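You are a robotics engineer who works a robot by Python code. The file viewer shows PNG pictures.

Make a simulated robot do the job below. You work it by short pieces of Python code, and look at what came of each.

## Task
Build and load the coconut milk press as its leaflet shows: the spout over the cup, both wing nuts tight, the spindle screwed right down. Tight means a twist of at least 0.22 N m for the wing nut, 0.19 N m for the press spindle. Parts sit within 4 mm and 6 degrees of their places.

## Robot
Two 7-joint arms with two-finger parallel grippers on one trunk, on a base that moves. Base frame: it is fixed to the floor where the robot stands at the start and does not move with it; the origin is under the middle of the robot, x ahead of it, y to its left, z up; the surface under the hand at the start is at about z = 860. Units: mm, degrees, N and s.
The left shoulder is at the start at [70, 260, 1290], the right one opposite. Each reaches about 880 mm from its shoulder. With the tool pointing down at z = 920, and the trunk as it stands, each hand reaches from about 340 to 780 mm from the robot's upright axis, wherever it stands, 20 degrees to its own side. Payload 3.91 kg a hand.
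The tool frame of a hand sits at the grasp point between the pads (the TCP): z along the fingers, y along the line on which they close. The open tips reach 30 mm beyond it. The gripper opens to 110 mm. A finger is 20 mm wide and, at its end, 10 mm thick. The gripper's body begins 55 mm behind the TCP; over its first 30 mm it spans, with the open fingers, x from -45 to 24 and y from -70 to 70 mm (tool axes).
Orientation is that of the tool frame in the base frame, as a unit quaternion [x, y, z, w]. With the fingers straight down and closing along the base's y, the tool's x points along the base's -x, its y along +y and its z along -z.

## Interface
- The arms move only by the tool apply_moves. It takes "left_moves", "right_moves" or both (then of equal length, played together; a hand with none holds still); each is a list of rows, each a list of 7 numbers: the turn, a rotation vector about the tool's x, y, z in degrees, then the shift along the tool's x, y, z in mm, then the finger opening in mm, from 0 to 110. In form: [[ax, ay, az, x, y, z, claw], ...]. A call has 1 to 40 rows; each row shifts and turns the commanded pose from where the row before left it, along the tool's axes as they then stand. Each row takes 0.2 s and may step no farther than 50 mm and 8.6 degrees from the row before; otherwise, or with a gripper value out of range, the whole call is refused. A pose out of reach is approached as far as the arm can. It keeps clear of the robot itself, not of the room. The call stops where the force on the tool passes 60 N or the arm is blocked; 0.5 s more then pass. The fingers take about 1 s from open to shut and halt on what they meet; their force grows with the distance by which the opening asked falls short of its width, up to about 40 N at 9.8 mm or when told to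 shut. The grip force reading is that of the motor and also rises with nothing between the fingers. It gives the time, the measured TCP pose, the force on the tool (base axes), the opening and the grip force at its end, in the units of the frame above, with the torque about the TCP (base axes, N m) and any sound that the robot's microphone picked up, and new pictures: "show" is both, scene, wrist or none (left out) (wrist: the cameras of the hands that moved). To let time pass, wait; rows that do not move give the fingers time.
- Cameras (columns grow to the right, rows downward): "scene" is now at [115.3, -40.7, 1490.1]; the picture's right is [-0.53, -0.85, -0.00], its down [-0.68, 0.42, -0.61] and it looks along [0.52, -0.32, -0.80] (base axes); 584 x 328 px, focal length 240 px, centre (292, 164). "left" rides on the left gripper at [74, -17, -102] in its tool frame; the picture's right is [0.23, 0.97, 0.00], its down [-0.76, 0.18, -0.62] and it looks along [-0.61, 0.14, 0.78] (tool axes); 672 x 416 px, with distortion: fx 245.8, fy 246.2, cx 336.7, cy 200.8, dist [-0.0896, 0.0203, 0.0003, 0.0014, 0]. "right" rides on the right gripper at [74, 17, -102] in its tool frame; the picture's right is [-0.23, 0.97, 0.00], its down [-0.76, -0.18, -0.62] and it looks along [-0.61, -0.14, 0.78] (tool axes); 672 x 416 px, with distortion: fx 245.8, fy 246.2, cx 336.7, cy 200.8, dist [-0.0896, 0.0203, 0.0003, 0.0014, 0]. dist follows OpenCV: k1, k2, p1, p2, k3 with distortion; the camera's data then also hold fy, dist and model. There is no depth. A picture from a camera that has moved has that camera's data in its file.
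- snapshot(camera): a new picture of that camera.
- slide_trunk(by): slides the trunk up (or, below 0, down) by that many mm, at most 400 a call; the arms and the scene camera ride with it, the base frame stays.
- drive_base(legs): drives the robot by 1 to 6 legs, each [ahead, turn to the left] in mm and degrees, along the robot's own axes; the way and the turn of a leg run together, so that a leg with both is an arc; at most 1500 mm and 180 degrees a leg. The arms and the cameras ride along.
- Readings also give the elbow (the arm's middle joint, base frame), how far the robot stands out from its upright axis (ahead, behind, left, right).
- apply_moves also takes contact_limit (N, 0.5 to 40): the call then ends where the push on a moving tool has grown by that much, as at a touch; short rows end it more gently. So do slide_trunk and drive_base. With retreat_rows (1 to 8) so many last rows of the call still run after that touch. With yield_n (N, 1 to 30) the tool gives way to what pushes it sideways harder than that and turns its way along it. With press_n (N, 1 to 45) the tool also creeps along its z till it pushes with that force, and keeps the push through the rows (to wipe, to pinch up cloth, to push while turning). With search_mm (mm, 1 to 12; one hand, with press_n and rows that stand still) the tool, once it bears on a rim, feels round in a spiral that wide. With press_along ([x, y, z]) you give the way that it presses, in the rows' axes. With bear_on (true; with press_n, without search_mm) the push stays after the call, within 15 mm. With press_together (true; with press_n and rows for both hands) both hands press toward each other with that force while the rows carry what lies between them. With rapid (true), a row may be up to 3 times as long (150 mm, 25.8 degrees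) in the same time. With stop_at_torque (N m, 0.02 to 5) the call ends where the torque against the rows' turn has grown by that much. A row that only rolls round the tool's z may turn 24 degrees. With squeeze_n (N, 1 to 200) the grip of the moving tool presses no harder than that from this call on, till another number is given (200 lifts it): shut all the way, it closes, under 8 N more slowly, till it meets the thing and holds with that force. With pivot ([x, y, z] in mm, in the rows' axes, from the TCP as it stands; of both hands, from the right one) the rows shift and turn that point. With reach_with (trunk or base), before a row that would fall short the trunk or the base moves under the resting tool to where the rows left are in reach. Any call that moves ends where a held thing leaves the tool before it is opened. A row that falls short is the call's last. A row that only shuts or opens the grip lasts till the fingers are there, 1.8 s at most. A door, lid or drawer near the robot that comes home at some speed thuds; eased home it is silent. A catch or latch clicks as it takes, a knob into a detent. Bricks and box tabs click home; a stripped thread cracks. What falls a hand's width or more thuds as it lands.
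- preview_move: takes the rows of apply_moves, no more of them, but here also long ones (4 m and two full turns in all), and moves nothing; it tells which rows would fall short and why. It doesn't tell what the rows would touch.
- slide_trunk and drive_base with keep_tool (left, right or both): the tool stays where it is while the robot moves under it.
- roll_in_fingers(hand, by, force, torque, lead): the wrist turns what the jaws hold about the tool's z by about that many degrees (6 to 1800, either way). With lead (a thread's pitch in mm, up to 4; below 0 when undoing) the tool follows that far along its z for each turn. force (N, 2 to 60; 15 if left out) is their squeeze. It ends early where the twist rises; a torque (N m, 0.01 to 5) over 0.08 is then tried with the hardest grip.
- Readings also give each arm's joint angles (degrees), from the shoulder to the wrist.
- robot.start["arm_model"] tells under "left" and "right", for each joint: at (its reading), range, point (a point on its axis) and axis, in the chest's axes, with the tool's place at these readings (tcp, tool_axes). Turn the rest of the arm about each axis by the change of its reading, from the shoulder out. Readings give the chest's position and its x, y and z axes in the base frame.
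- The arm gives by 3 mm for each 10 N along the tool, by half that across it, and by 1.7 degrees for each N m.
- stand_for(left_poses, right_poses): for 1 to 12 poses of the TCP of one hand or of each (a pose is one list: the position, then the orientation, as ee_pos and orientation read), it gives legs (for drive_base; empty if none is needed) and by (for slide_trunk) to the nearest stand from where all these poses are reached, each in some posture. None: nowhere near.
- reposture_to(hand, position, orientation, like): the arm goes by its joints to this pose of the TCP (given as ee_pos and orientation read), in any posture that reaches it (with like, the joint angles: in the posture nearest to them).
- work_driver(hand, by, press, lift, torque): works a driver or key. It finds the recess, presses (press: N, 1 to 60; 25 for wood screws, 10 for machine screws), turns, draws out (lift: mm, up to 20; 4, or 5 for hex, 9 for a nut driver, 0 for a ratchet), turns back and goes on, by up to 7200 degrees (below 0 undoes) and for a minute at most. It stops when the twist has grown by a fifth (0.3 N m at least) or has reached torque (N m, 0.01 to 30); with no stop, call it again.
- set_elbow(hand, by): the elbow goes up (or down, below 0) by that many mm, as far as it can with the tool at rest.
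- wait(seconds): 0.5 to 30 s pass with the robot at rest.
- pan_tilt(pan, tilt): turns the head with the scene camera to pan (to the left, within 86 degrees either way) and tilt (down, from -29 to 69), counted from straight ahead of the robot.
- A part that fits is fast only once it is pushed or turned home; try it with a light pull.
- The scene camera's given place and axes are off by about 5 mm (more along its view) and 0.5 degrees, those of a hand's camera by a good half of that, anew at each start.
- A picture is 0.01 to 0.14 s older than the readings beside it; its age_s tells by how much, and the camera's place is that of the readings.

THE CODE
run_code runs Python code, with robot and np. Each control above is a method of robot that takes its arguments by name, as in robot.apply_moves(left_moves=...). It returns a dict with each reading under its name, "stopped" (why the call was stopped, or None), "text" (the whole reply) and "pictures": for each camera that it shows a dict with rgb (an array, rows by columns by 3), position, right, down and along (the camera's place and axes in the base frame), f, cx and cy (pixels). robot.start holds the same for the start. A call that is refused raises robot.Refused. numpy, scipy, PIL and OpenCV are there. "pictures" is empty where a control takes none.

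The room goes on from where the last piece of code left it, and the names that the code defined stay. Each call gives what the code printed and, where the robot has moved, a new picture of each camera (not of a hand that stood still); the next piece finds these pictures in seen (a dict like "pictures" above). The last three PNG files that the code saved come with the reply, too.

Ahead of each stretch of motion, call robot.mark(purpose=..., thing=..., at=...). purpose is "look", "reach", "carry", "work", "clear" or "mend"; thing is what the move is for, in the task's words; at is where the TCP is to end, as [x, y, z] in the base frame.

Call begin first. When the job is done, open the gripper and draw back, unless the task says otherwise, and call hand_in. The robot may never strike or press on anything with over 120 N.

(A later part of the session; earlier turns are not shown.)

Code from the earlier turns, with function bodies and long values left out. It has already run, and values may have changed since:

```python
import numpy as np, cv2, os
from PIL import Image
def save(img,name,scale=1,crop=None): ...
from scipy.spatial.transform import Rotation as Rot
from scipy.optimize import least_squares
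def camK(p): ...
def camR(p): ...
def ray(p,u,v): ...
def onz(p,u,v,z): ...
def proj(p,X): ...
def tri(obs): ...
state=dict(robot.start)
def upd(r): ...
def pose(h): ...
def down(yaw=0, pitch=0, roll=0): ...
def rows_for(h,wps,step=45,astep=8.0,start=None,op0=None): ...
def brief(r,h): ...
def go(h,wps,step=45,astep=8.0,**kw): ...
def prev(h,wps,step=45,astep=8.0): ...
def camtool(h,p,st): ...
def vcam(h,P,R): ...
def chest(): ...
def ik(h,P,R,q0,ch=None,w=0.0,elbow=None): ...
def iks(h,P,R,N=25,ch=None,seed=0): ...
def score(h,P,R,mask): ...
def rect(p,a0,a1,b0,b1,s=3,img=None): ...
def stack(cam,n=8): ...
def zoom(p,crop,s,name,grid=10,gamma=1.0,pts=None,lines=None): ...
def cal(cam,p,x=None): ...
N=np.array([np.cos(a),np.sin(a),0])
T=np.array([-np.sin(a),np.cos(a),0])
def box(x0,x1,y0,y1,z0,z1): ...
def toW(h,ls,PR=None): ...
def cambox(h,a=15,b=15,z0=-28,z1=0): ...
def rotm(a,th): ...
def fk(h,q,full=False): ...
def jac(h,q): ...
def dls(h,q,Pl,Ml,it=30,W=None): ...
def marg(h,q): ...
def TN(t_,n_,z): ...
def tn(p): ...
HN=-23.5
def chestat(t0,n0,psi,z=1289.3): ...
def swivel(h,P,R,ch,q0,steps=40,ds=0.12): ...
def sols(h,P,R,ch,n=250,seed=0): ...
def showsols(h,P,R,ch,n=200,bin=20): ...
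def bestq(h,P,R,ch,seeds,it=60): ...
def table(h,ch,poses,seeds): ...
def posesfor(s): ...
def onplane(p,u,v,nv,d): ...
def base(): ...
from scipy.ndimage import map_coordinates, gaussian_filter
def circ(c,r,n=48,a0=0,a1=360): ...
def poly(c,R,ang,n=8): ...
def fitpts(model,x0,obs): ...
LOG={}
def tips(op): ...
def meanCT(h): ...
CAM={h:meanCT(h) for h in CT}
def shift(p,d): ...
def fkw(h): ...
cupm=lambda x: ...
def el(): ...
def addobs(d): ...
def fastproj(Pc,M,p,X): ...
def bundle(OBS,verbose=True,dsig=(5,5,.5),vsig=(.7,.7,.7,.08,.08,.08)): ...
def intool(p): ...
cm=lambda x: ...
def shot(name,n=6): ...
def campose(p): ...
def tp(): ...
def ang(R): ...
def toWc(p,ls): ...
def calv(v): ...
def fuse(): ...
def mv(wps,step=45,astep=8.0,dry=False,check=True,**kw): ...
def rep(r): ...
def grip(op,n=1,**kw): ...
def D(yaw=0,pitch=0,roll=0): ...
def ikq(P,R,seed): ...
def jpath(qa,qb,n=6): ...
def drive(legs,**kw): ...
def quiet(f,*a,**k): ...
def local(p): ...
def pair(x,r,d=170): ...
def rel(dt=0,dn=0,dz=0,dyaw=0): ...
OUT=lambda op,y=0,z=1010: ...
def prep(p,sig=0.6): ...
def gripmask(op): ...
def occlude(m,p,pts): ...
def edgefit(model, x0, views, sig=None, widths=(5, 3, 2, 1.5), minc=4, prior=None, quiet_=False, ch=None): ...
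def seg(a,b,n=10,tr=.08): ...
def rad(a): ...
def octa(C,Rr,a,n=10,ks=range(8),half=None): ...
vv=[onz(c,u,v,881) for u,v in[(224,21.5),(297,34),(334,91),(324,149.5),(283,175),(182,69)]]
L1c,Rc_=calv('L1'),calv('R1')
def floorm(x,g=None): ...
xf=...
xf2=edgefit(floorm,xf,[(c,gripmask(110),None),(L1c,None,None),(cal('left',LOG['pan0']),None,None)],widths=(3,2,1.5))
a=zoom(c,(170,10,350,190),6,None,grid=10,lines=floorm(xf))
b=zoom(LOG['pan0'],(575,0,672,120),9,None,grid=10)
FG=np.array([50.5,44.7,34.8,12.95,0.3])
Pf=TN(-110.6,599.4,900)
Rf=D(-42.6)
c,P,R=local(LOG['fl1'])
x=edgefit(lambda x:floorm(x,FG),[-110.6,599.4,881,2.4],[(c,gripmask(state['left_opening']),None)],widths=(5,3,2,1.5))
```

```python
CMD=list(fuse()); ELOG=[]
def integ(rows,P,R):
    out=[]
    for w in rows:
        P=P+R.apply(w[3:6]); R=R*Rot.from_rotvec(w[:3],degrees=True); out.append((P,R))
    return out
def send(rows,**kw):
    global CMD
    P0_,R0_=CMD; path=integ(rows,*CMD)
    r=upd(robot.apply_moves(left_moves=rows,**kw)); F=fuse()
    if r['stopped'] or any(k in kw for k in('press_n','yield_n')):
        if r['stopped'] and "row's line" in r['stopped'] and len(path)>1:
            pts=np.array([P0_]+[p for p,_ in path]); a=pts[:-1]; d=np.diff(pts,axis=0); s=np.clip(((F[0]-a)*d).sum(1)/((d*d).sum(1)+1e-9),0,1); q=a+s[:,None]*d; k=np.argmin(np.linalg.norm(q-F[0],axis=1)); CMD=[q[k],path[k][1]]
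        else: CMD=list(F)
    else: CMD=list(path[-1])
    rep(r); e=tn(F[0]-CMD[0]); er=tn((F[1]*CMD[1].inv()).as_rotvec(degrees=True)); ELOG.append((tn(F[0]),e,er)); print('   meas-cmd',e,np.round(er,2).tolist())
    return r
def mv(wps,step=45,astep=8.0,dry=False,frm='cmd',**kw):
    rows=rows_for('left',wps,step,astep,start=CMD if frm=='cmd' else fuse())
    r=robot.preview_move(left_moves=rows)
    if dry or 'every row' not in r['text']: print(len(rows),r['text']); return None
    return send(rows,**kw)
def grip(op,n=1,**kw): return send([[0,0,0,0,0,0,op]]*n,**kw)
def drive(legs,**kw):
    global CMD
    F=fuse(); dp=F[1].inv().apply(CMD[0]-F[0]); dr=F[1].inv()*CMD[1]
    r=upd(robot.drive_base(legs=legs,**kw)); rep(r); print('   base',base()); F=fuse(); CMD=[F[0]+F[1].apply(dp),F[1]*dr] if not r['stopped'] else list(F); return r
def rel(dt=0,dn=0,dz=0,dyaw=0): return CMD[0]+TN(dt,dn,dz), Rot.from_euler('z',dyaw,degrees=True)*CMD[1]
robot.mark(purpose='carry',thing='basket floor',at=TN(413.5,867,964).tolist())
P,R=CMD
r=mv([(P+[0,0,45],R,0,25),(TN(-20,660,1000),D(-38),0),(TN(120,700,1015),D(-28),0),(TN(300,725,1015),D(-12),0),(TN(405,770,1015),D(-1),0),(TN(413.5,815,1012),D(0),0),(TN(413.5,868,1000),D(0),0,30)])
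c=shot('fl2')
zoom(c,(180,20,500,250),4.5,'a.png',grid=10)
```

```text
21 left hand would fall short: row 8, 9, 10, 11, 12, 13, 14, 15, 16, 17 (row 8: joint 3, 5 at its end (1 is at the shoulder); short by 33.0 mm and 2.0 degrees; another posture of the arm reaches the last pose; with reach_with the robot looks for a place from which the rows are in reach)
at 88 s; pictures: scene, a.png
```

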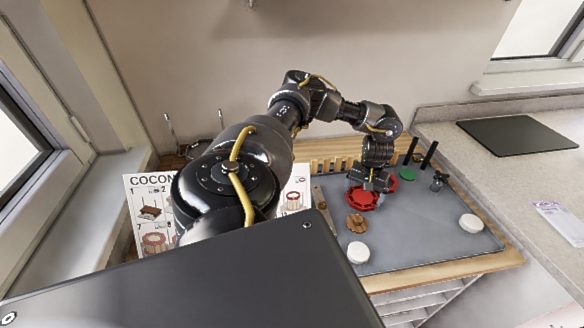

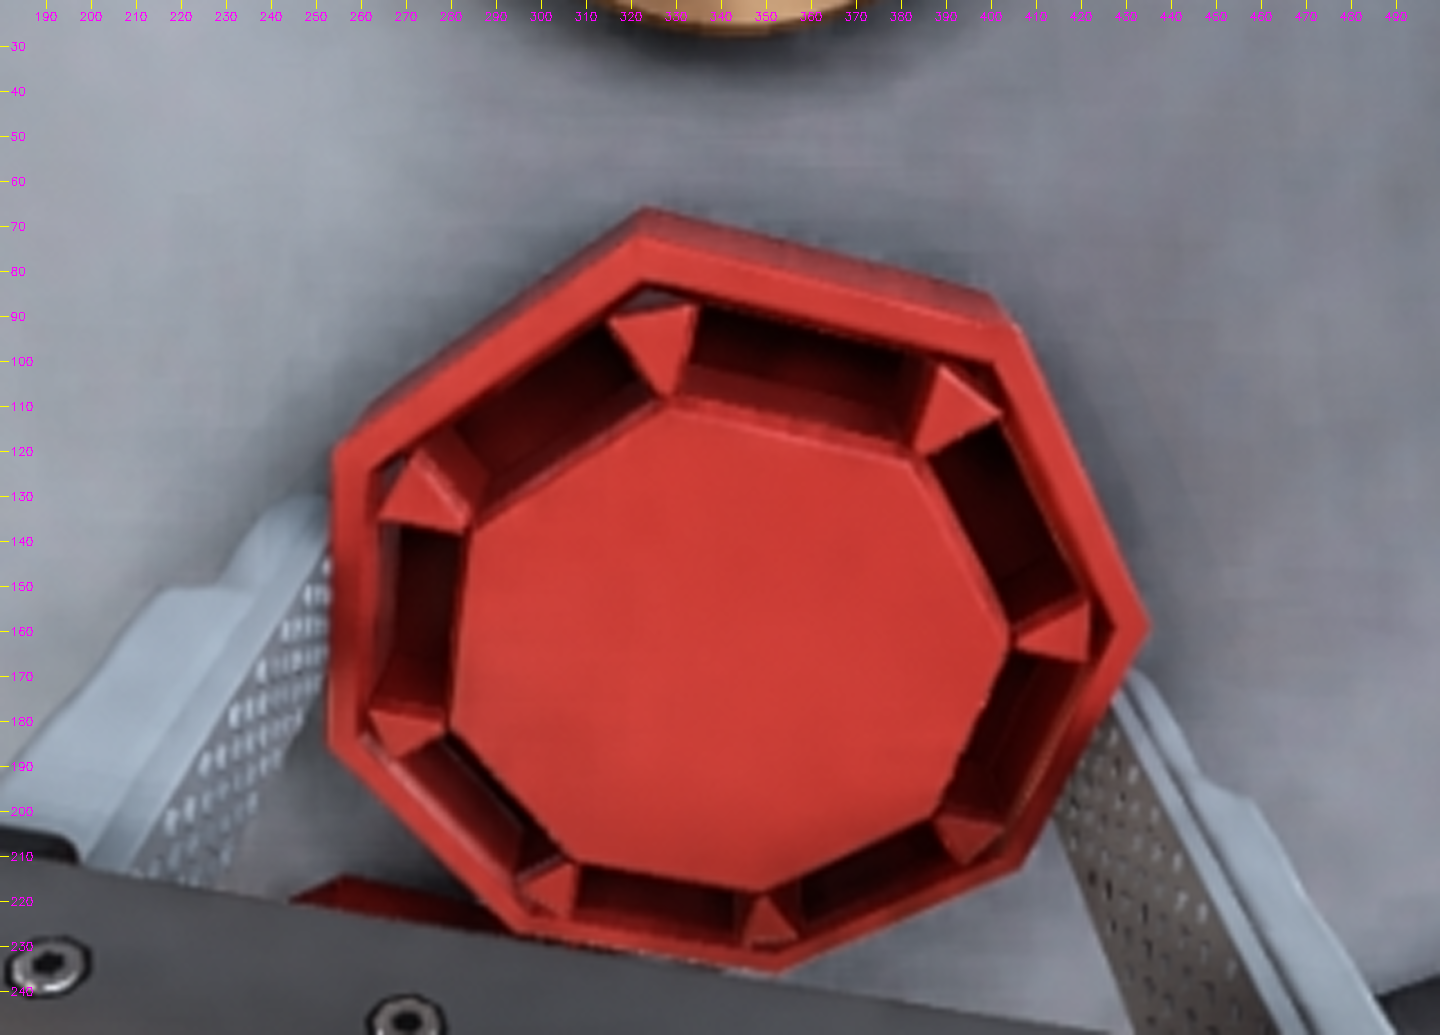

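```python
P,R=CMD
tail=[(TN(400,765,1010),D(-1),0),(TN(413.5,815,1012),D(0),0),(TN(413.5,868,1000),D(0),0,30)]
for z1,z2,z3 in((945,950,985),(950,965,1000),(955,980,1010)):
    wps=[(P+[0,0,40],R,0,22),(TN(10,660,z1),D(-36),0),(TN(130,700,z2),D(-28),0),(TN(290,725,z3),D(-12),0)]+tail
    mv(wps,dry=True)
```

```text
20 every row is in reach
20 every row is in reach
20 every row is in reach
at 88 s; pictures: scene
```

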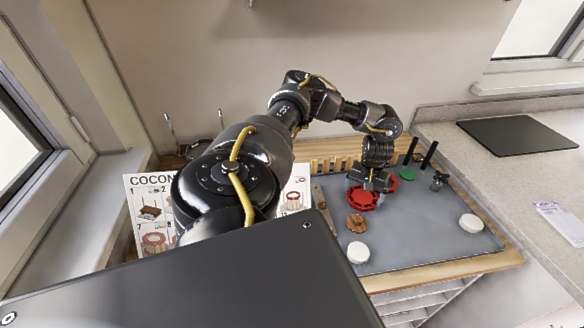

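```python
wps=[(P+[0,0,40],R,0,22),(TN(10,640,957),D(-36),0),(TN(130,690,982),D(-28),0),(TN(290,725,1010),D(-12),0)]+tail
r=mv(wps)
c=shot('fl2')
zoom(c,(180,20,500,250),4.5,'a.png',grid=10)
```

```text
t 92.6 tcp [ 413.4  869.  1002.1] yawN 0.10 ztn [0.0009, 0.005, -1.0] F [ 0.7 -0.2  0.1] M [-0.02, -0.02, 0.03] open 101.7 grip 19.2 J [60, 110, -100, 54, -62, 30, 120] elbow [ 416.  630. 1334.] STOP:  []
   meas-cmd [-0.1  1.   2.1] [-0.29, 0.05, 0.1]
at 93 s; pictures: scene, left, a.png
```

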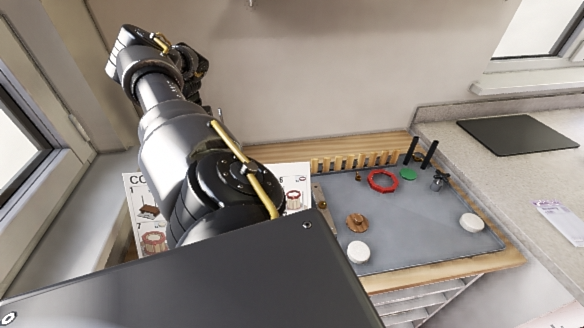

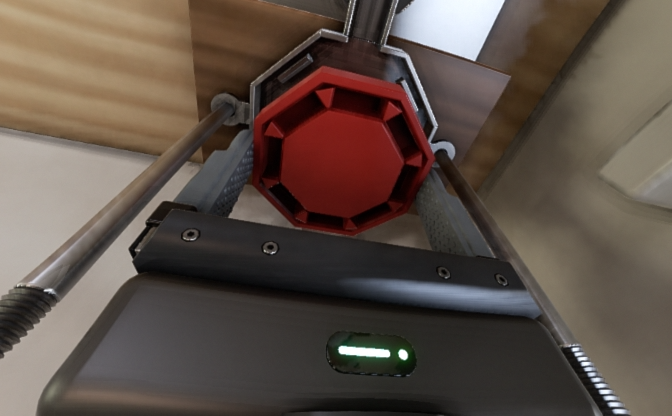

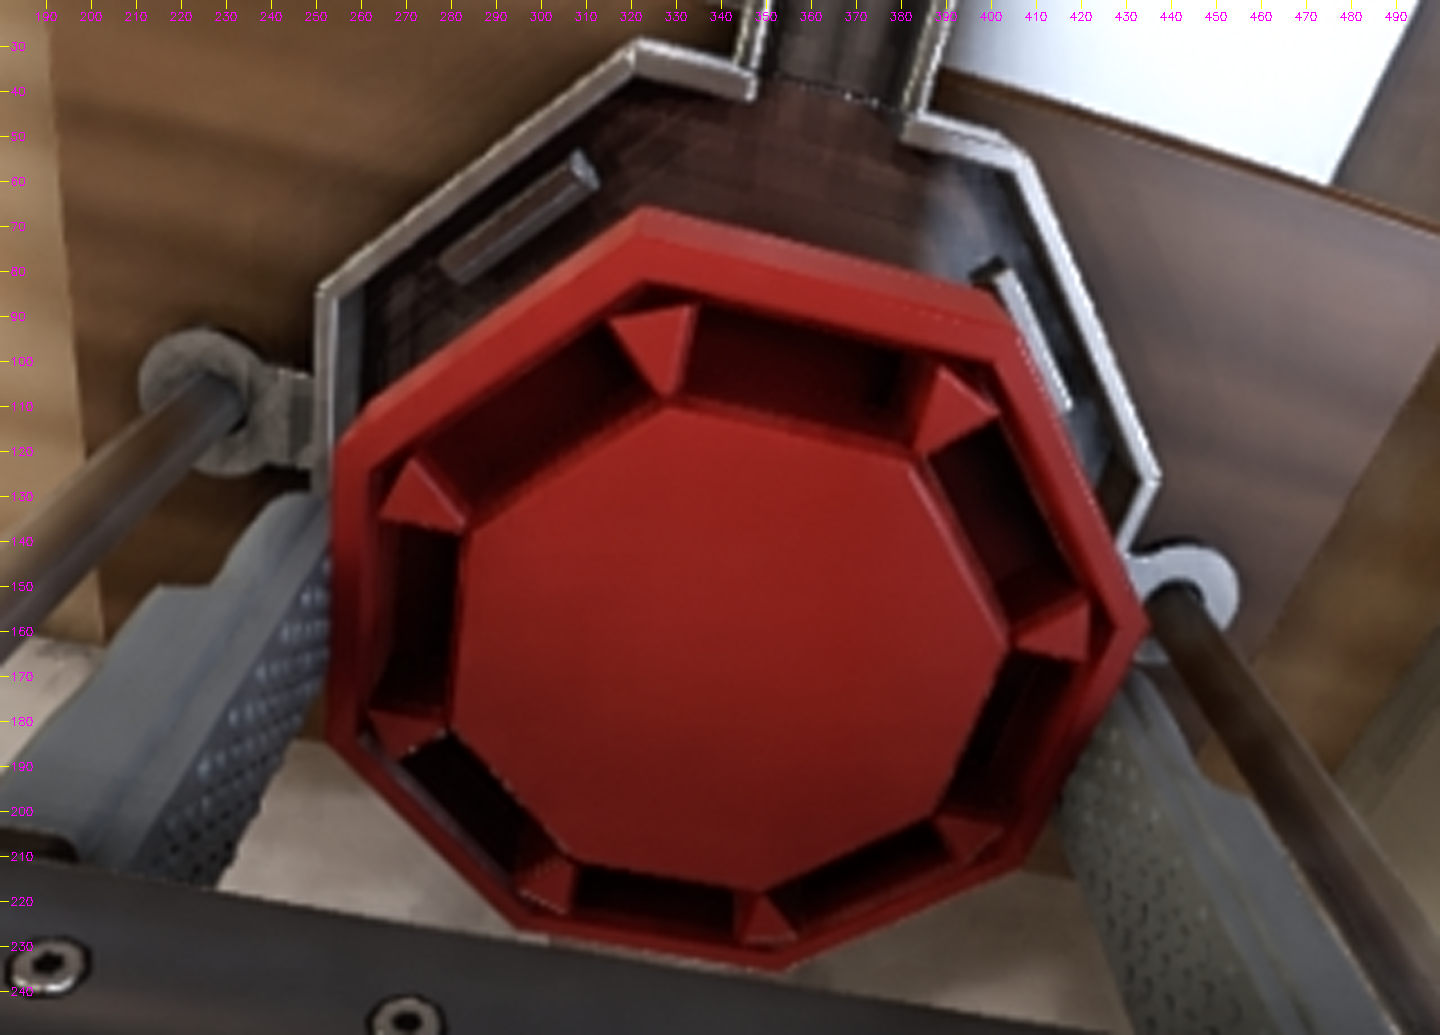

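```python
def panm(x,Ri=61.2,Ro=63.7):
    C=TN(*x[:3]); ks=(2,3,5,6)
    o=octa(C,Ri,x[3],12,ks)+octa(C,Ro,x[3],12,(2,6))
    e,f=rad(x[3]+180)
    for s in(-1,1): o.append(seg(C+e*Ri+f*s*13,C+e*Ri+f*s*24,5))
    return o
res={}
for k,x0 in(('pan6',[414.4,867,944.5,0]),('fl2',[413.5,867,944.5,0])):
    c,P,R=local(LOG[k]); m=gripmask(LOG[k]['open'])
    if k=='fl2':
        xh=edgefit(lambda x:floorm(x,FG),[413.4,868,984,0],[(c,m,None)],widths=(4,2,1.5)); m=occlude(m,c,np.vstack([poly(TN(xh[0],xh[1],z),51.5,HN) for z in(xh[2],xh[2]-20)]))
    x=edgefit(panm,x0,[(c,m,None)],widths=(2.5,2,1.5)); res[k]=x
    print(k,'pan - hand',x[:3]-tn(P),ang(R))
print('floor - pan',xh-x)
zoom(c,(230,15,460,170),6,'a.png',grid=10,lines=panm(x))
```

```text
edgefit [415.02, 867.7, 943.6, 0.63] sd [0.08, 0.06, 0.28, 0.18] n 36 med 0.16 in 0.94
pan6 pan - hand [  0.6   0.7 -16.7] yawN 0.08 ztn [-0.0013, 0.0002, -1.0]
edgefit [413.16, 867.58, 984.74, 0.06] sd [0.04, 0.08, 0.12, 0.09] n 150 med 0.26 in 0.97
edgefit [413.69, 868.0, 944.18, 0.52] sd [0.08, 0.07, 0.37, 0.19] n 42 med 0.12 in 0.95
fl2 pan - hand [  0.3  -1.  -57.9] yawN 0.10 ztn [0.0009, 0.005, -1.0]
floor - pan [-0.5 -0.4 40.6 -0.5]
at 93 s; pictures: a.png
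```

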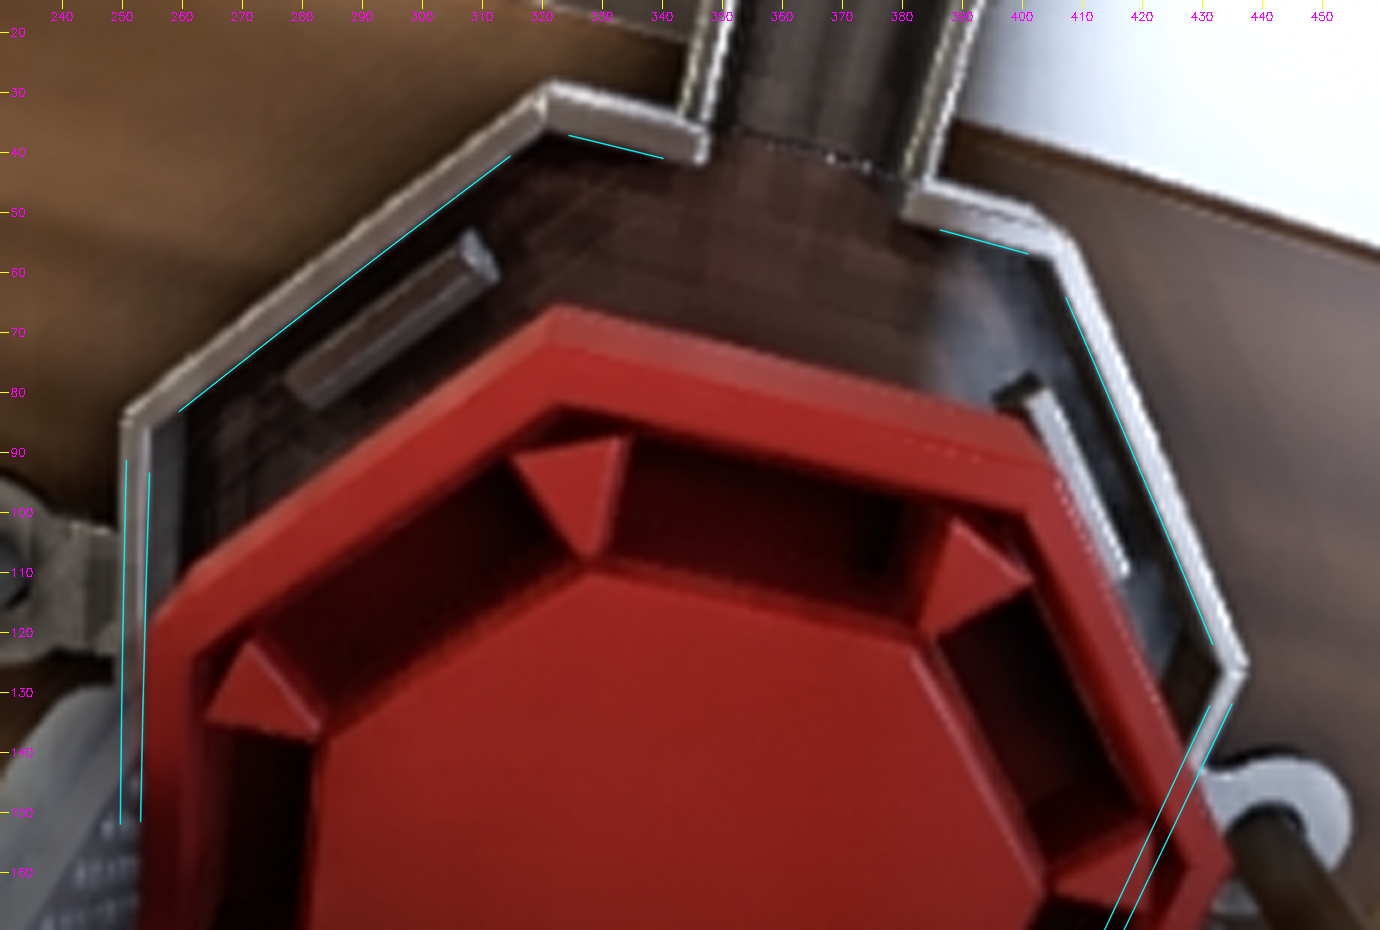

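```python
P1,R1_=rel(0,0.6,0,0.1)
r=mv([(P1+[0,0,-22],R1_,0,6),(P1+[0,0,-43],R1_,0,3)],contact_limit=5)
c=shot('fl3')
zoom(c,(180,20,500,250),4.5,'a.png',grid=10)
```

```text
t 94.7 tcp [413.8 868.4 975.8] yawN 0.23 ztn [-0.0084, 0.0054, -1.0] F [-0.   0.4  0.3] M [0.0, -0.09, 0.02] open 101.7 grip 19.1 J [65, 109, -108, 54, -58, 30, 122] elbow [ 415.  631. 1322.] STOP: stopped in row 8 (left hand): the force on the tool changed by as much as was asked; the commanded pose now li []
   meas-cmd [ 0.3 -0.2  0. ] [-0.31, -0.48, 0.13]
at 95 s; pictures: scene, left, a.png
```

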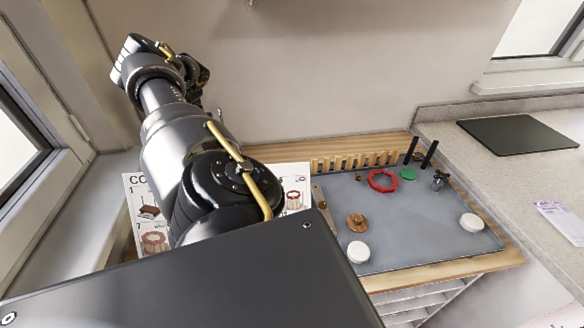

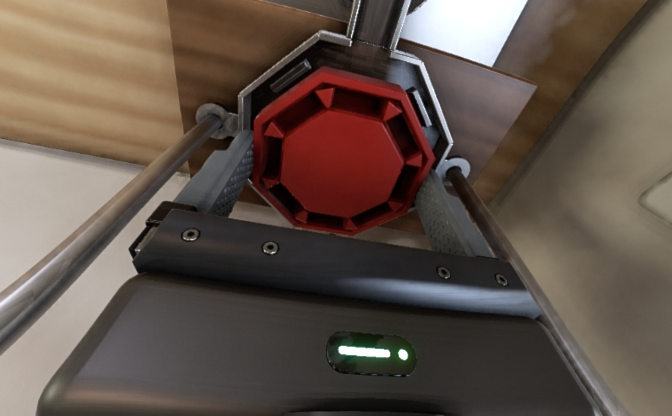

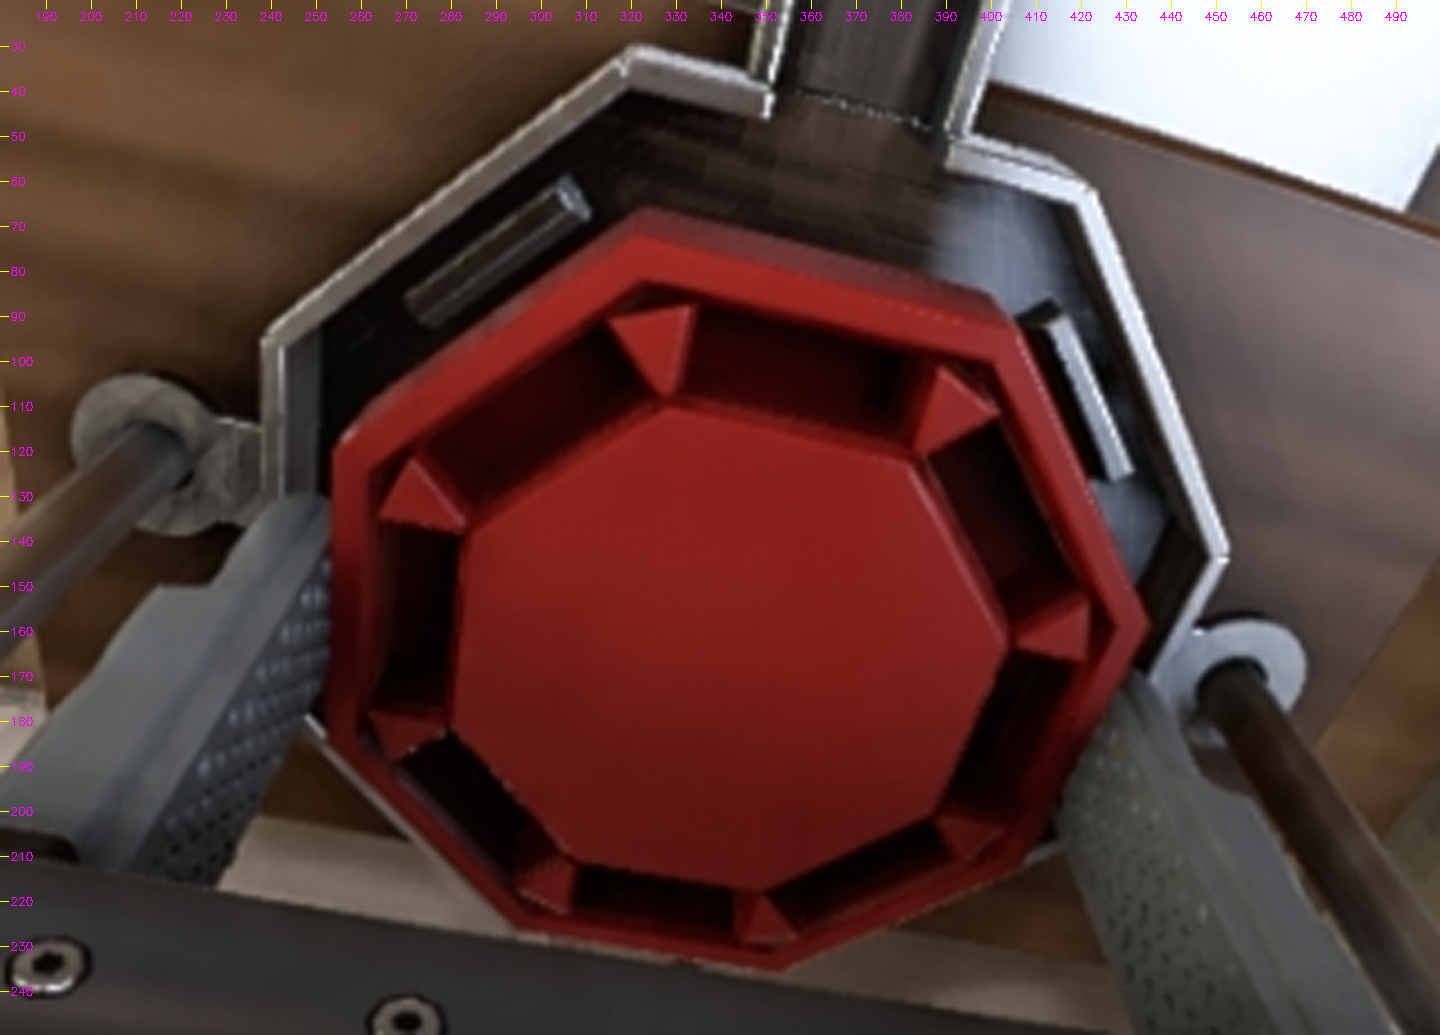

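```python
c,P,R=local(LOG['fl3']); m=gripmask(LOG['fl3']['open'])
xh=edgefit(lambda x:floorm(x,FG),[413.4,868,958.5,0],[(c,m,None)],widths=(4,2,1.5)); m=occlude(m,c,np.vstack([poly(TN(xh[0],xh[1],z),51.5,HN) for z in(xh[2],xh[2]-20)]))
x=edgefit(panm,[413.7,868,944.2,.5],[(c,m,None)],widths=(2.5,2,1.5))
print('pan - tips',x[:3]-tn(P+R.apply([0,0,30])),'floor - pan',xh-x)
c6,P6,R6=local(LOG['pan6']); print('ref pan - hand at rim level',res['pan6'][:3]-tn(P6+R6.apply([0,0,16.7])))
print(upd(robot.wait(seconds=0.5))['text'][:200]) if False else None
```

```text
edgefit [413.29, 867.39, 958.11, 0.26] sd [0.05, 0.08, 0.11, 0.1] n 144 med 0.24 in 0.89
edgefit [414.39, 866.87, 944.03, 0.4] sd [0.08, 0.06, 0.27, 0.17] n 40 med 0.13 in 0.97
pan - tips [ 0.9 -1.7 -1.8] floor - pan [-1.1  0.5 14.1 -0.1]
ref pan - hand at rim level [0.6 0.7 0. ]
at 95 s; pictures: none, as the robot has not moved
```

```python
P1,R1_=rel(0.9,-0.4,1.0,0.1)
r=mv([(P1,R1_,0,2),(P1+[0,0,-18],R1_,0,2)],contact_limit=6)
c=shot('fl4')
c,P,R=local(LOG['fl4']); m=gripmask(LOG['fl4']['open'])
xh=edgefit(lambda x:floorm(x,FG),[*(tn(P)+[0,-1,-17.7]),0],[(c,m,None)],widths=(4,2,1.5)); m=occlude(m,c,np.vstack([poly(TN(xh[0],xh[1],z),51.5,HN) for z in(xh[2],xh[2]-20)]))
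x=edgefit(panm,[414,867.5,944.2,.5],[(c,m,None)],widths=(2.5,2,1.5))
print('pan - tips',x[:3]-tn(P+R.apply([0,0,30])),'floor - pan',xh-x)
zoom(c,(180,20,500,250),4.5,'a.png',grid=10)
```

```text
t 96.0 tcp [414.9 869.4 975.9] yawN 0.30 ztn [-0.0061, 0.0032, -1.0] F [ 0.6  0.3 -0.2] M [-0.02, -0.1, -0.01] open 101.7 grip 18.3 J [65, 109, -108, 53, -58, 31, 122] elbow [ 410.  633. 1322.] STOP: stopped in row 4 (left hand): the force on the tool changed by as much as was asked; the commanded pose now li []
   meas-cmd [0.5 1.2 0. ] [-0.19, -0.35, 0.1]
edgefit [414.49, 868.07, 958.32, 0.32] sd [0.04, 0.07, 0.11, 0.09] n 146 med 0.20 in 0.95
edgefit [415.34, 867.74, 944.57, 0.69] sd [0.13, 0.07, 0.37, 0.19] n 39 med 0.22 in 0.95
pan - tips [ 0.6 -1.7 -1.3] floor - pan [-0.8  0.3 13.7 -0.4]
at 96 s; pictures: scene, a.png
```

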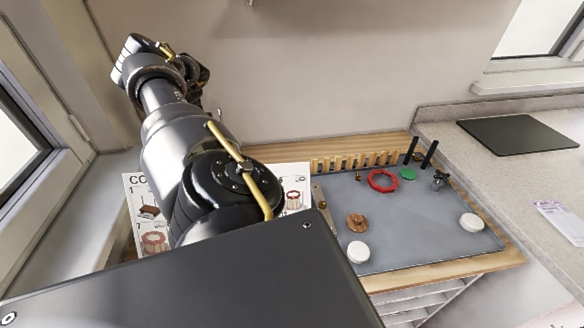

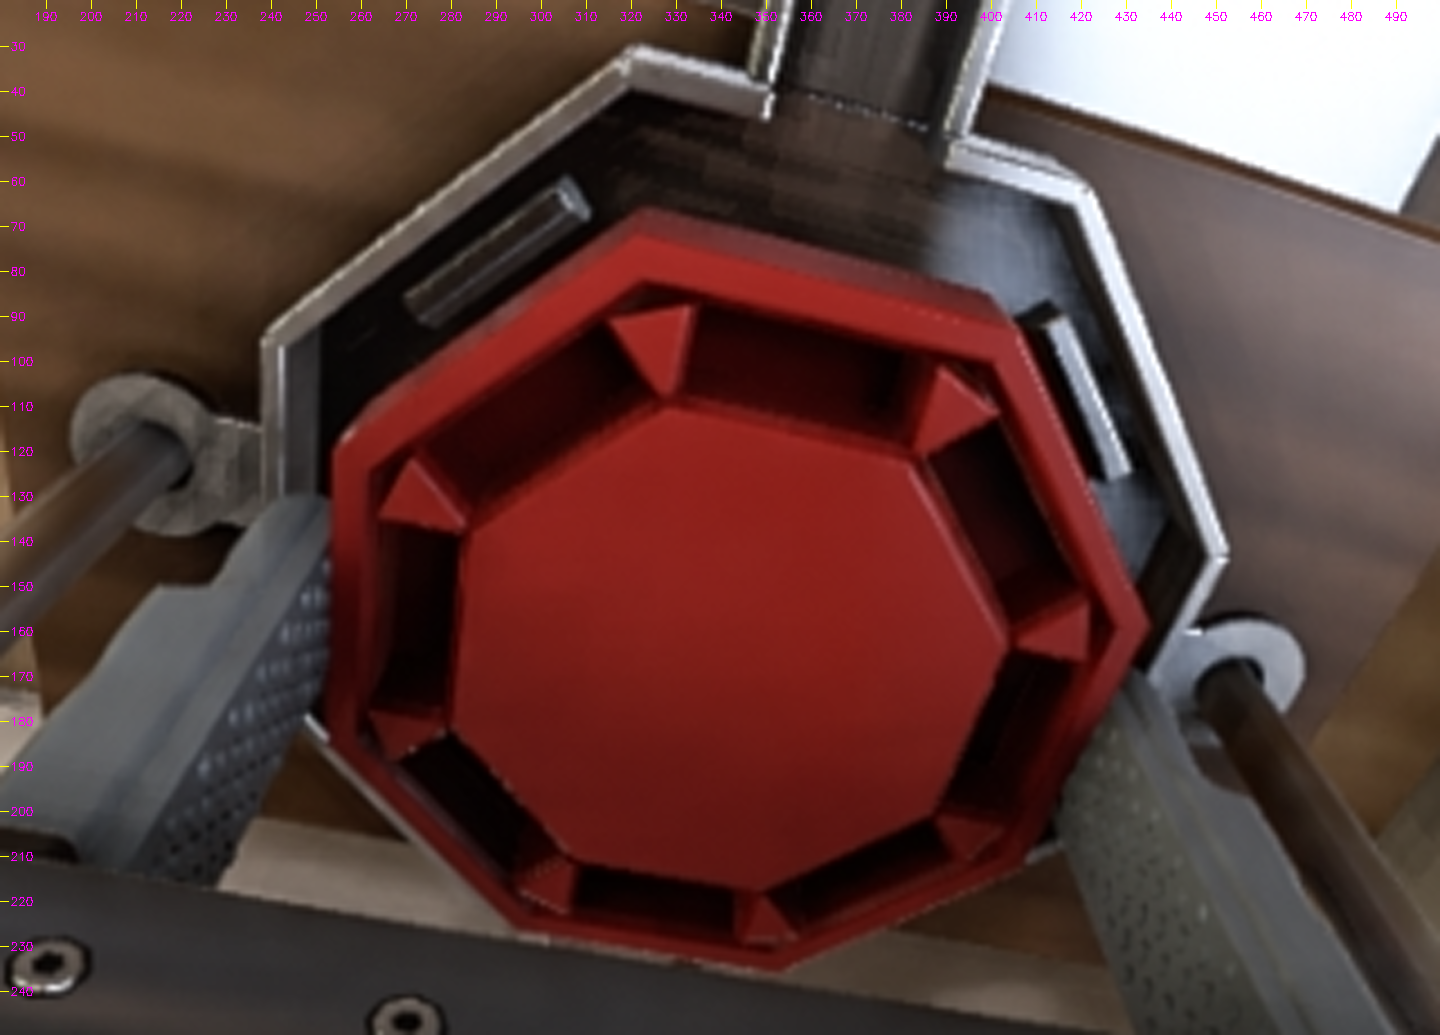

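```python
def meas_floor(name):
    shot(name); c,P,R=local(LOG[name]); m=gripmask(LOG[name]['open'])
    xh=edgefit(lambda x:floorm(x,FG),[*(tn(P)+[0,-1,-17.7]),0],[(c,m,None)],widths=(4,2,1.5)); m=occlude(m,c,np.vstack([poly(TN(xh[0],xh[1],z),51.5,HN) for z in(xh[2],xh[2]-20)]))
    x=edgefit(panm,[414.4,867.5,944.2,.5],[(c,m,None)],widths=(2.5,2,1.5))
    print('pan - tips',x[:3]-tn(P+R.apply([0,0,30])),'floor - pan',xh-x); return c
P1,R1_=rel(1.2,0,4.0,0.1)
r=mv([(P1-TN(1.2,0,0),R1_,0,4),(P1,R1_,0,2),(P1+[0,0,-21],R1_,0,2)],contact_limit=6)
c=meas_floor('fl5')
zoom(c,(180,20,500,250),4.5,'a.png',grid=10)
```

```text
t 97.9 tcp [415.5 869.4 975.2] yawN 0.27 ztn [0.0106, 0.0011, -0.9999] F [-0.8  0.9  1.4] M [0.04, 0.14, 0.03] open 101.7 grip 18.6 J [64, 108, -108, 53, -59, 30, 122] elbow [ 406.  631. 1321.] STOP: stopped in row 7 (left hand): the force on the tool changed by as much as was asked; the commanded pose now li []
   meas-cmd [-0.1  1.2 -0. ] [-0.06, 0.61, -0.03]
edgefit [415.45, 867.95, 957.81, 0.16] sd [0.05, 0.07, 0.12, 0.08] n 153 med 0.28 in 0.97
edgefit [415.28, 867.57, 943.68, 0.59] sd [0.08, 0.06, 0.26, 0.17] n 41 med 0.15 in 1.00
pan - tips [-0.5 -1.9 -1.5] floor - pan [ 0.2  0.4 14.1 -0.4]
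at 98 s; pictures: scene, a.png
```

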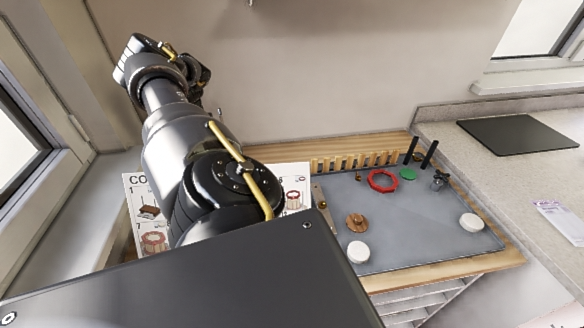

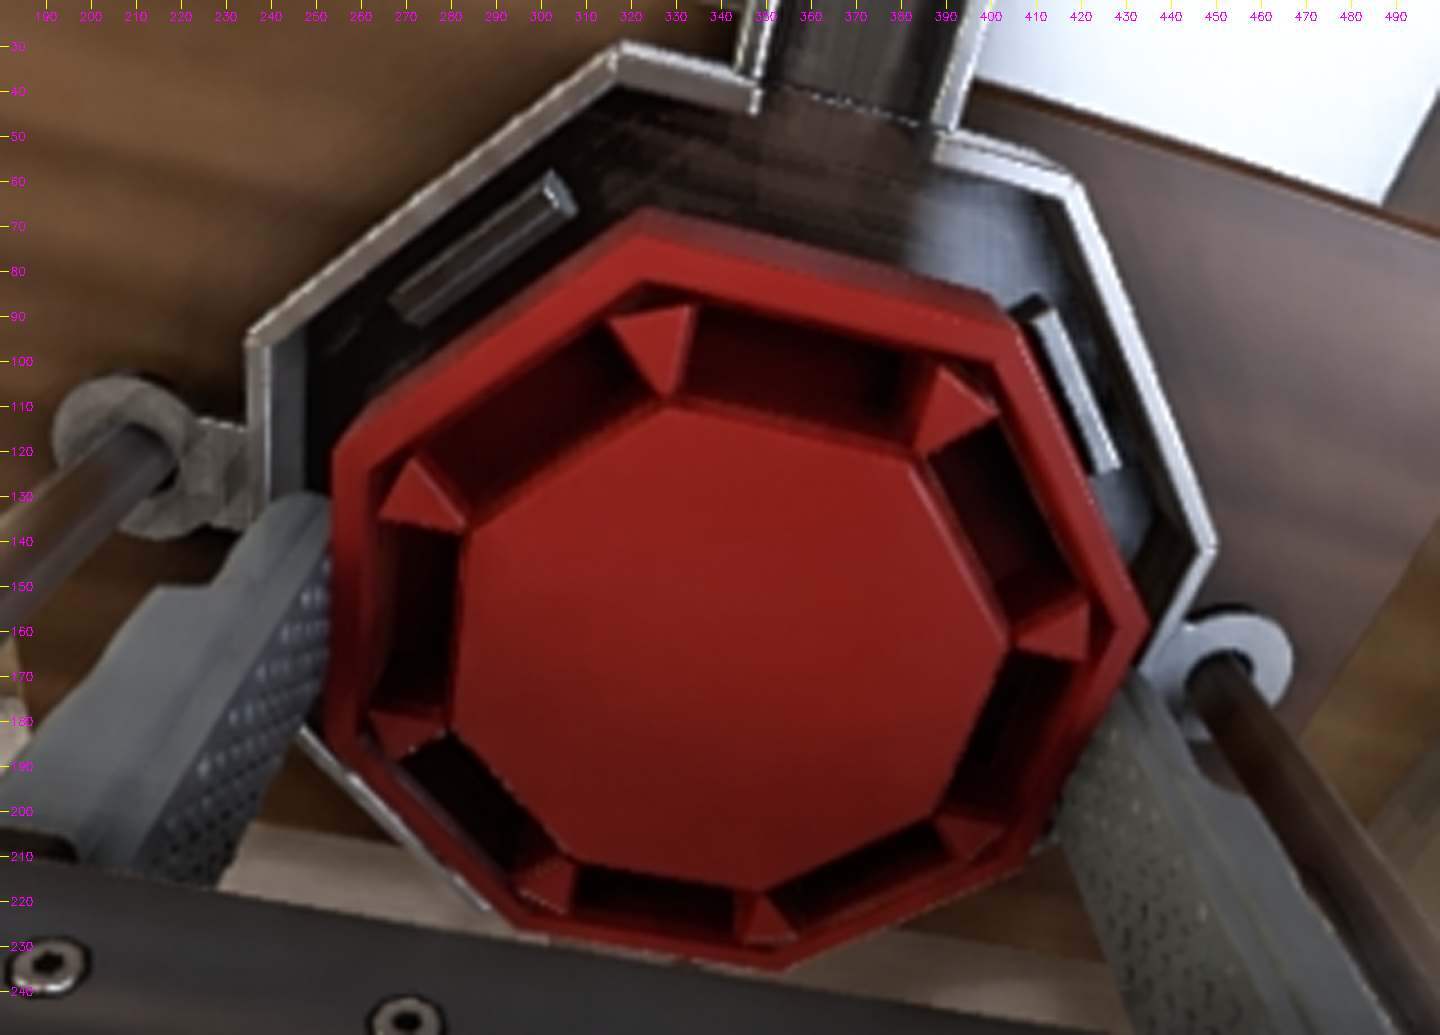

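```python
robot.mark(purpose='clear',thing='basket floor',at=TN(415,868,1000).tolist())
grip(106,2,squeeze_n=200)
shot('fl6'); c,P,R=local(LOG['fl6']); m=gripmask(106)
xh=edgefit(lambda x:floorm(x,FG),[415.3,867.8,946.3,0.3],[(c,m,None)],widths=(6,4,2,1.5)); m=occlude(m,c,np.vstack([poly(TN(xh[0],xh[1],z),51.5,HN) for z in(xh[2],xh[2]-20)]))
x=edgefit(panm,[415,867.5,944.2,.5],[(c,m,None)],widths=(2.5,2,1.5)); print('floor - pan',xh-x)
zoom(c,(180,20,500,250),4.5,'a.png',grid=10,lines=floorm(xh,FG)[:8])
```

```text
t 98.7 tcp [416.7 868.  976.3] yawN 0.25 ztn [0.0078, -0.0015, -1.0] F [0.5 0.3 2.3] M [-0.03, 0.13, 0.01] open 105.8 grip 0.8 J [64, 109, -108, 53, -59, 30, 122] elbow [ 410.  634. 1321.] STOP:  []
   meas-cmd [ 1.1 -0.2  1.1] [0.09, 0.44, -0.05]
edgefit [414.83, 865.55, 948.26, -0.02] sd [0.05, 0.08, 0.13, 0.1] n 143 med 0.26 in 0.87
edgefit [414.66, 867.03, 944.41, 0.24] sd [0.08, 0.06, 0.25, 0.17] n 42 med 0.15 in 1.00
floor - pan [ 0.2 -1.5  3.9 -0.3]
at 99 s; pictures: scene, left, a.png
```

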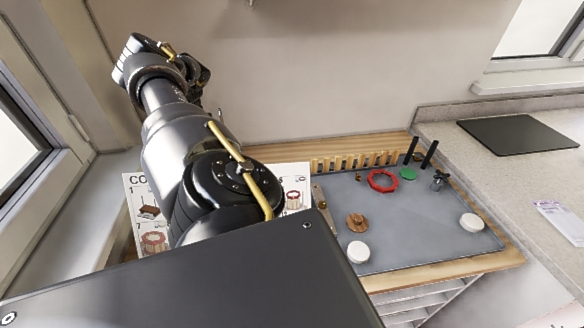

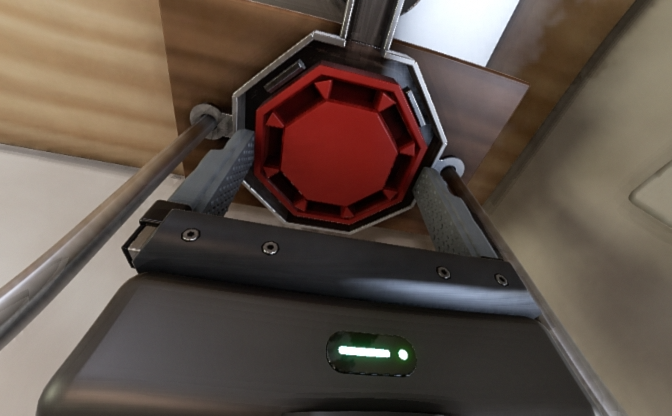

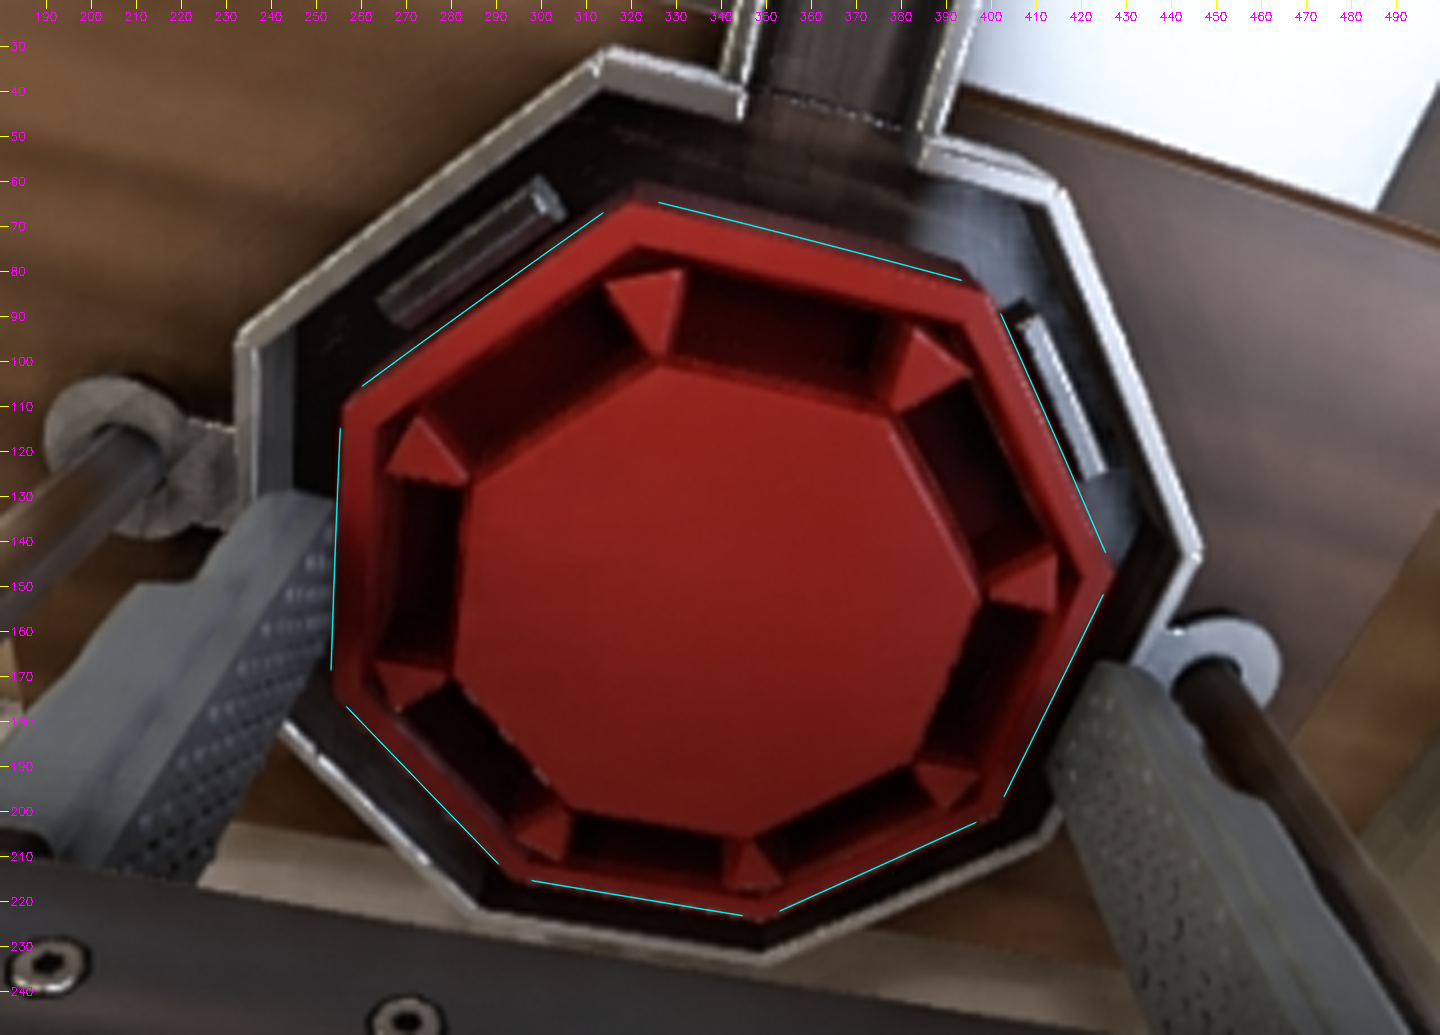

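```python
def tilted(cs,C,a,b):
    Rm=Rot.from_rotvec(T*a+N*b,degrees=True); return [Rm.apply(l-C)+C for l in cs]
def floort(x,g=None): return tilted(floorm(x[:4],FG if g is None else g),TN(*x[:3]),x[4],x[5])
for k,x0 in(('fl1',[-111.7,596.9,880.2,2.2]),('fl5',[415.45,867.95,957.8,.2]),('fl6',[414.8,865.55,948.3,0])):
    c,P,R=local(LOG[k]); x=edgefit(floort,x0+[0,0],[(c,gripmask(LOG[k]['open']),None)],widths=(2,1.5,1.5))
```

```text
edgefit [-111.65, 596.77, 879.99, 2.29, -0.5, -0.3] sd [0.06, 0.07, 0.14, 0.09, 0.18, 0.21] n 136 med 0.17 in 0.96
edgefit [415.4, 868.06, 957.51, 0.28, -0.24, 0.6] sd [0.05, 0.07, 0.15, 0.09, 0.19, 0.17] n 151 med 0.24 in 0.98
edgefit [414.9, 865.62, 948.11, 0.04, -1.13, 0.22] sd [0.06, 0.07, 0.15, 0.1, 0.19, 0.21] n 147 med 0.22 in 0.93
at 99 s; pictures: none, as the robot has not moved
```

```python
for k,uvs in(('fl2',[(10,129),(130,156)]),('fl6',[(10,147),(120,166)]),('pan4',[(10,70),(200,105)]),('cup5',[(10,190),(150,213)])):
    c,P,R=local(LOG[k]); print(k,[tn(onz(c,u,v,858)) for u,v in uvs])
def stavem(x,W=24,Th=8,H=79,vis=None):
    # x: t,n,z of the top's middle, yaw; curves: 4 top edges, 4 upright edges
    e,f=rad(x[3]); C=TN(*x[:3]); co=[C+e*a*Th/2+f*b*W/2 for a,b in((-1,-1),(-1,1),(1,1),(1,-1))]
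    return [seg(co[i],co[(i+1)%4],10 if i%2==0 else 4,.15) for i in range(4)]+[seg(p,p-[0,0,55],10) for p in co]
c2,c3,c0=calv('cup2'),calv('cup3'),local(LOG['fl0'])[0]
x7=edgefit(lambda x:stavem(x[:4],x[4],x[5]),[-247,741,940,0,24,8],[(c2,None,[0,1,2,3,4,5]),(c3,None,[0,1,2,3,4,6]),(calv('R1'),None,[0,2,4,5])],widths=(3,2,1.5))
x1=edgefit(lambda x:stavem(x[:4],x[4],x[5]),[22,742,940,0,24,8],[(c0,None,[0,1,2,3,4,5]),(local(LOG['fl1'])[0],None,[0,1,2,3,4,5])],widths=(4,3,2,1.5))
a=zoom(c3,(410,60,490,150),8,None,grid=10,lines=stavem(x7[:4],x7[4],x7[5])); b=zoom(c0,(465,150,575,240),8,None,grid=10,lines=stavem(x1[:4],x1[4],x1[5]))
Image.fromarray(np.hstack([a,b])).save('a.png')
def boxpts(x0,x1,y0,y1,z0,z1,s=4):
    g=np.array(np.meshgrid(np.linspace(x0,x1,int((x1-x0)/s)+2),np.linspace(y0,y1,int((y1-y0)/s)+2),np.linspace(z0,z1,int((z1-z0)/s)+2))).reshape(3,-1).T
    return g[(g[:,0]==x0)|(g[:,0]==x1)|(g[:,1]==y0)|(g[:,1]==y1)|(g[:,2]==z0)|(g[:,2]==z1)]
def sph(c,r,n=400):
    i=np.arange(n)+.5; z=1-2*i/n; a=i*2.399963; return np.array(c)+r*np.stack([np.sqrt(1-z*z)*np.cos(a),np.sqrt(1-z*z)*np.sin(a),z],1)
HP={'body':boxpts(-22,24,-61,61,-112,-55),'lump':boxpts(-45,-22,-35,35,-112,-57),'flange':np.vstack([circ([0,0,z],46,60) for z in range(-150,-110,5)]),'wrist':sph([0,0,-190],65,900),
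    'cam':boxpts(-13,13,-13,13,-20,0,3)@CAM['left'][1].T+CAM['left'][0],'brk':np.vstack([sph(np.array([30,-7,-135])*(1-s)+np.array([72,-16,-112])*s,8,40) for s in np.linspace(0,1,8)])}
RODS=[np.array([328.6,866.3]),np.array([498.6,866.8])]; RTOP=1100; WALL=964
def clear(P,R,op):
    parts=dict(HP); parts['fing']=np.vstack([boxpts(-10,10,*sorted((s*op/2,s*(op/2+15))),-55,30) for s in(-1,1)]); out=[]
    for k,g in parts.items():
        W=R.apply(g)+P; w=np.stack([W@T,W@N,W[:,2]],1)
        out.append(((WALL-w[:,1]).min(),k+'/wall'))
        for i,rd in enumerate(RODS): out.append((np.hypot(np.maximum(np.hypot(*(w[:,:2]-rd).T)-5,0),np.maximum(w[:,2]-RTOP,0)).min(),k+'/rod'+'RL'[i]))
    return [(round(a),b) for a,b in sorted(out)[:3]]
CF=np.array([414.5,866.])
def stavepose(top,yaw,pitch,depth=20):
    R=D(yaw,pitch); mid=top-[0,0,depth/2]; return mid-R.apply([0,0,30-depth/2]),R
PLAN=[(0,-180,0,10),(90,-180,-90,0),(270,-180,-90,10),(45,-90,-45,6),(315,-90,45,5),(180,-90,-90,0),(225,-90,-45,5),(135,-90,-135,0),(315,-90,-135,-4),(135,-90,45,5)]
for ph,y0,y1,pi in PLAN:
    P,R=stavepose(TN(*CF,1010)+rad(ph)[0]*40.2,y1,pi); print(ph,y1,pi,clear(P,R,30),bestq('left',P,R,chest(),[[50,110,-100,54,-55,30,120+y1]])[0].round())
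```

```text
fl2 [array([ 49.2, 970. , 858. ]), array([181.8, 977.2, 858. ])]
fl6 [array([ 80.2, 971.9, 858. ]), array([194.4, 971.3, 858. ])]
pan4 [array([-93.2, 971.2, 858. ]), array([202.5, 968.7, 858. ])]
cup5 [array([ 11.9, 968.4, 858. ]), array([202.6, 962.4, 858. ])]
edgefit [-248.34, 739.32, 941.68, -0.64, 25.33, 8.92] sd [0.15, 0.32, 0.58, 0.67, 0.2, 0.14] n 108 med 0.16 in 0.96
edgefit [22.2, 741.9, 940.65, -2.16, 25.04, 10.44] sd [0.14, 0.27, 0.14, 0.87, 0.2, 0.22] n 71 med 0.14 in 0.99
0 0 10 [(18, 'body/rodL'), (20, 'body/rodR'), (27, 'lump/wall')] 33.0
90 -90 0 [(15, 'body/rodL'), (32, 'fing/rodL'), (33, 'wrist/wall')] 33.0
270 -90 10 [(10, 'lump/rodR'), (11, 'cam/rodL'), (27, 'brk/rodL')] 33.0
45 -45 6 [(17, 'body/wall'), (19, 'lump/wall'), (19, 'body/rodL')] 35.0
315 45 5 [(16, 'body/wall'), (18, 'wrist/wall'), (18, 'lump/wall')] 11.0
180 -90 0 [(36, 'lump/rodR'), (45, 'cam/rodL'), (54, 'brk/rodL')] 34.0
225 -45 5 [(18, 'lump/rodR'), (41, 'body/rodR'), (42, 'body/rodL')] 31.0
135 -135 0 [(23, 'cam/rodL'), (25, 'brk/rodL'), (31, 'body/rodL')] 34.0
315 -135 -4 [(4, 'lump/rodR'), (13, 'body/wall'), (13, 'cam/wall')] 38.0
135 45 5 [(17, 'lump/rodL'), (40, 'body/rodL'), (44, 'body/rodR')] 9.0
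at 99 s; pictures: a.png
```

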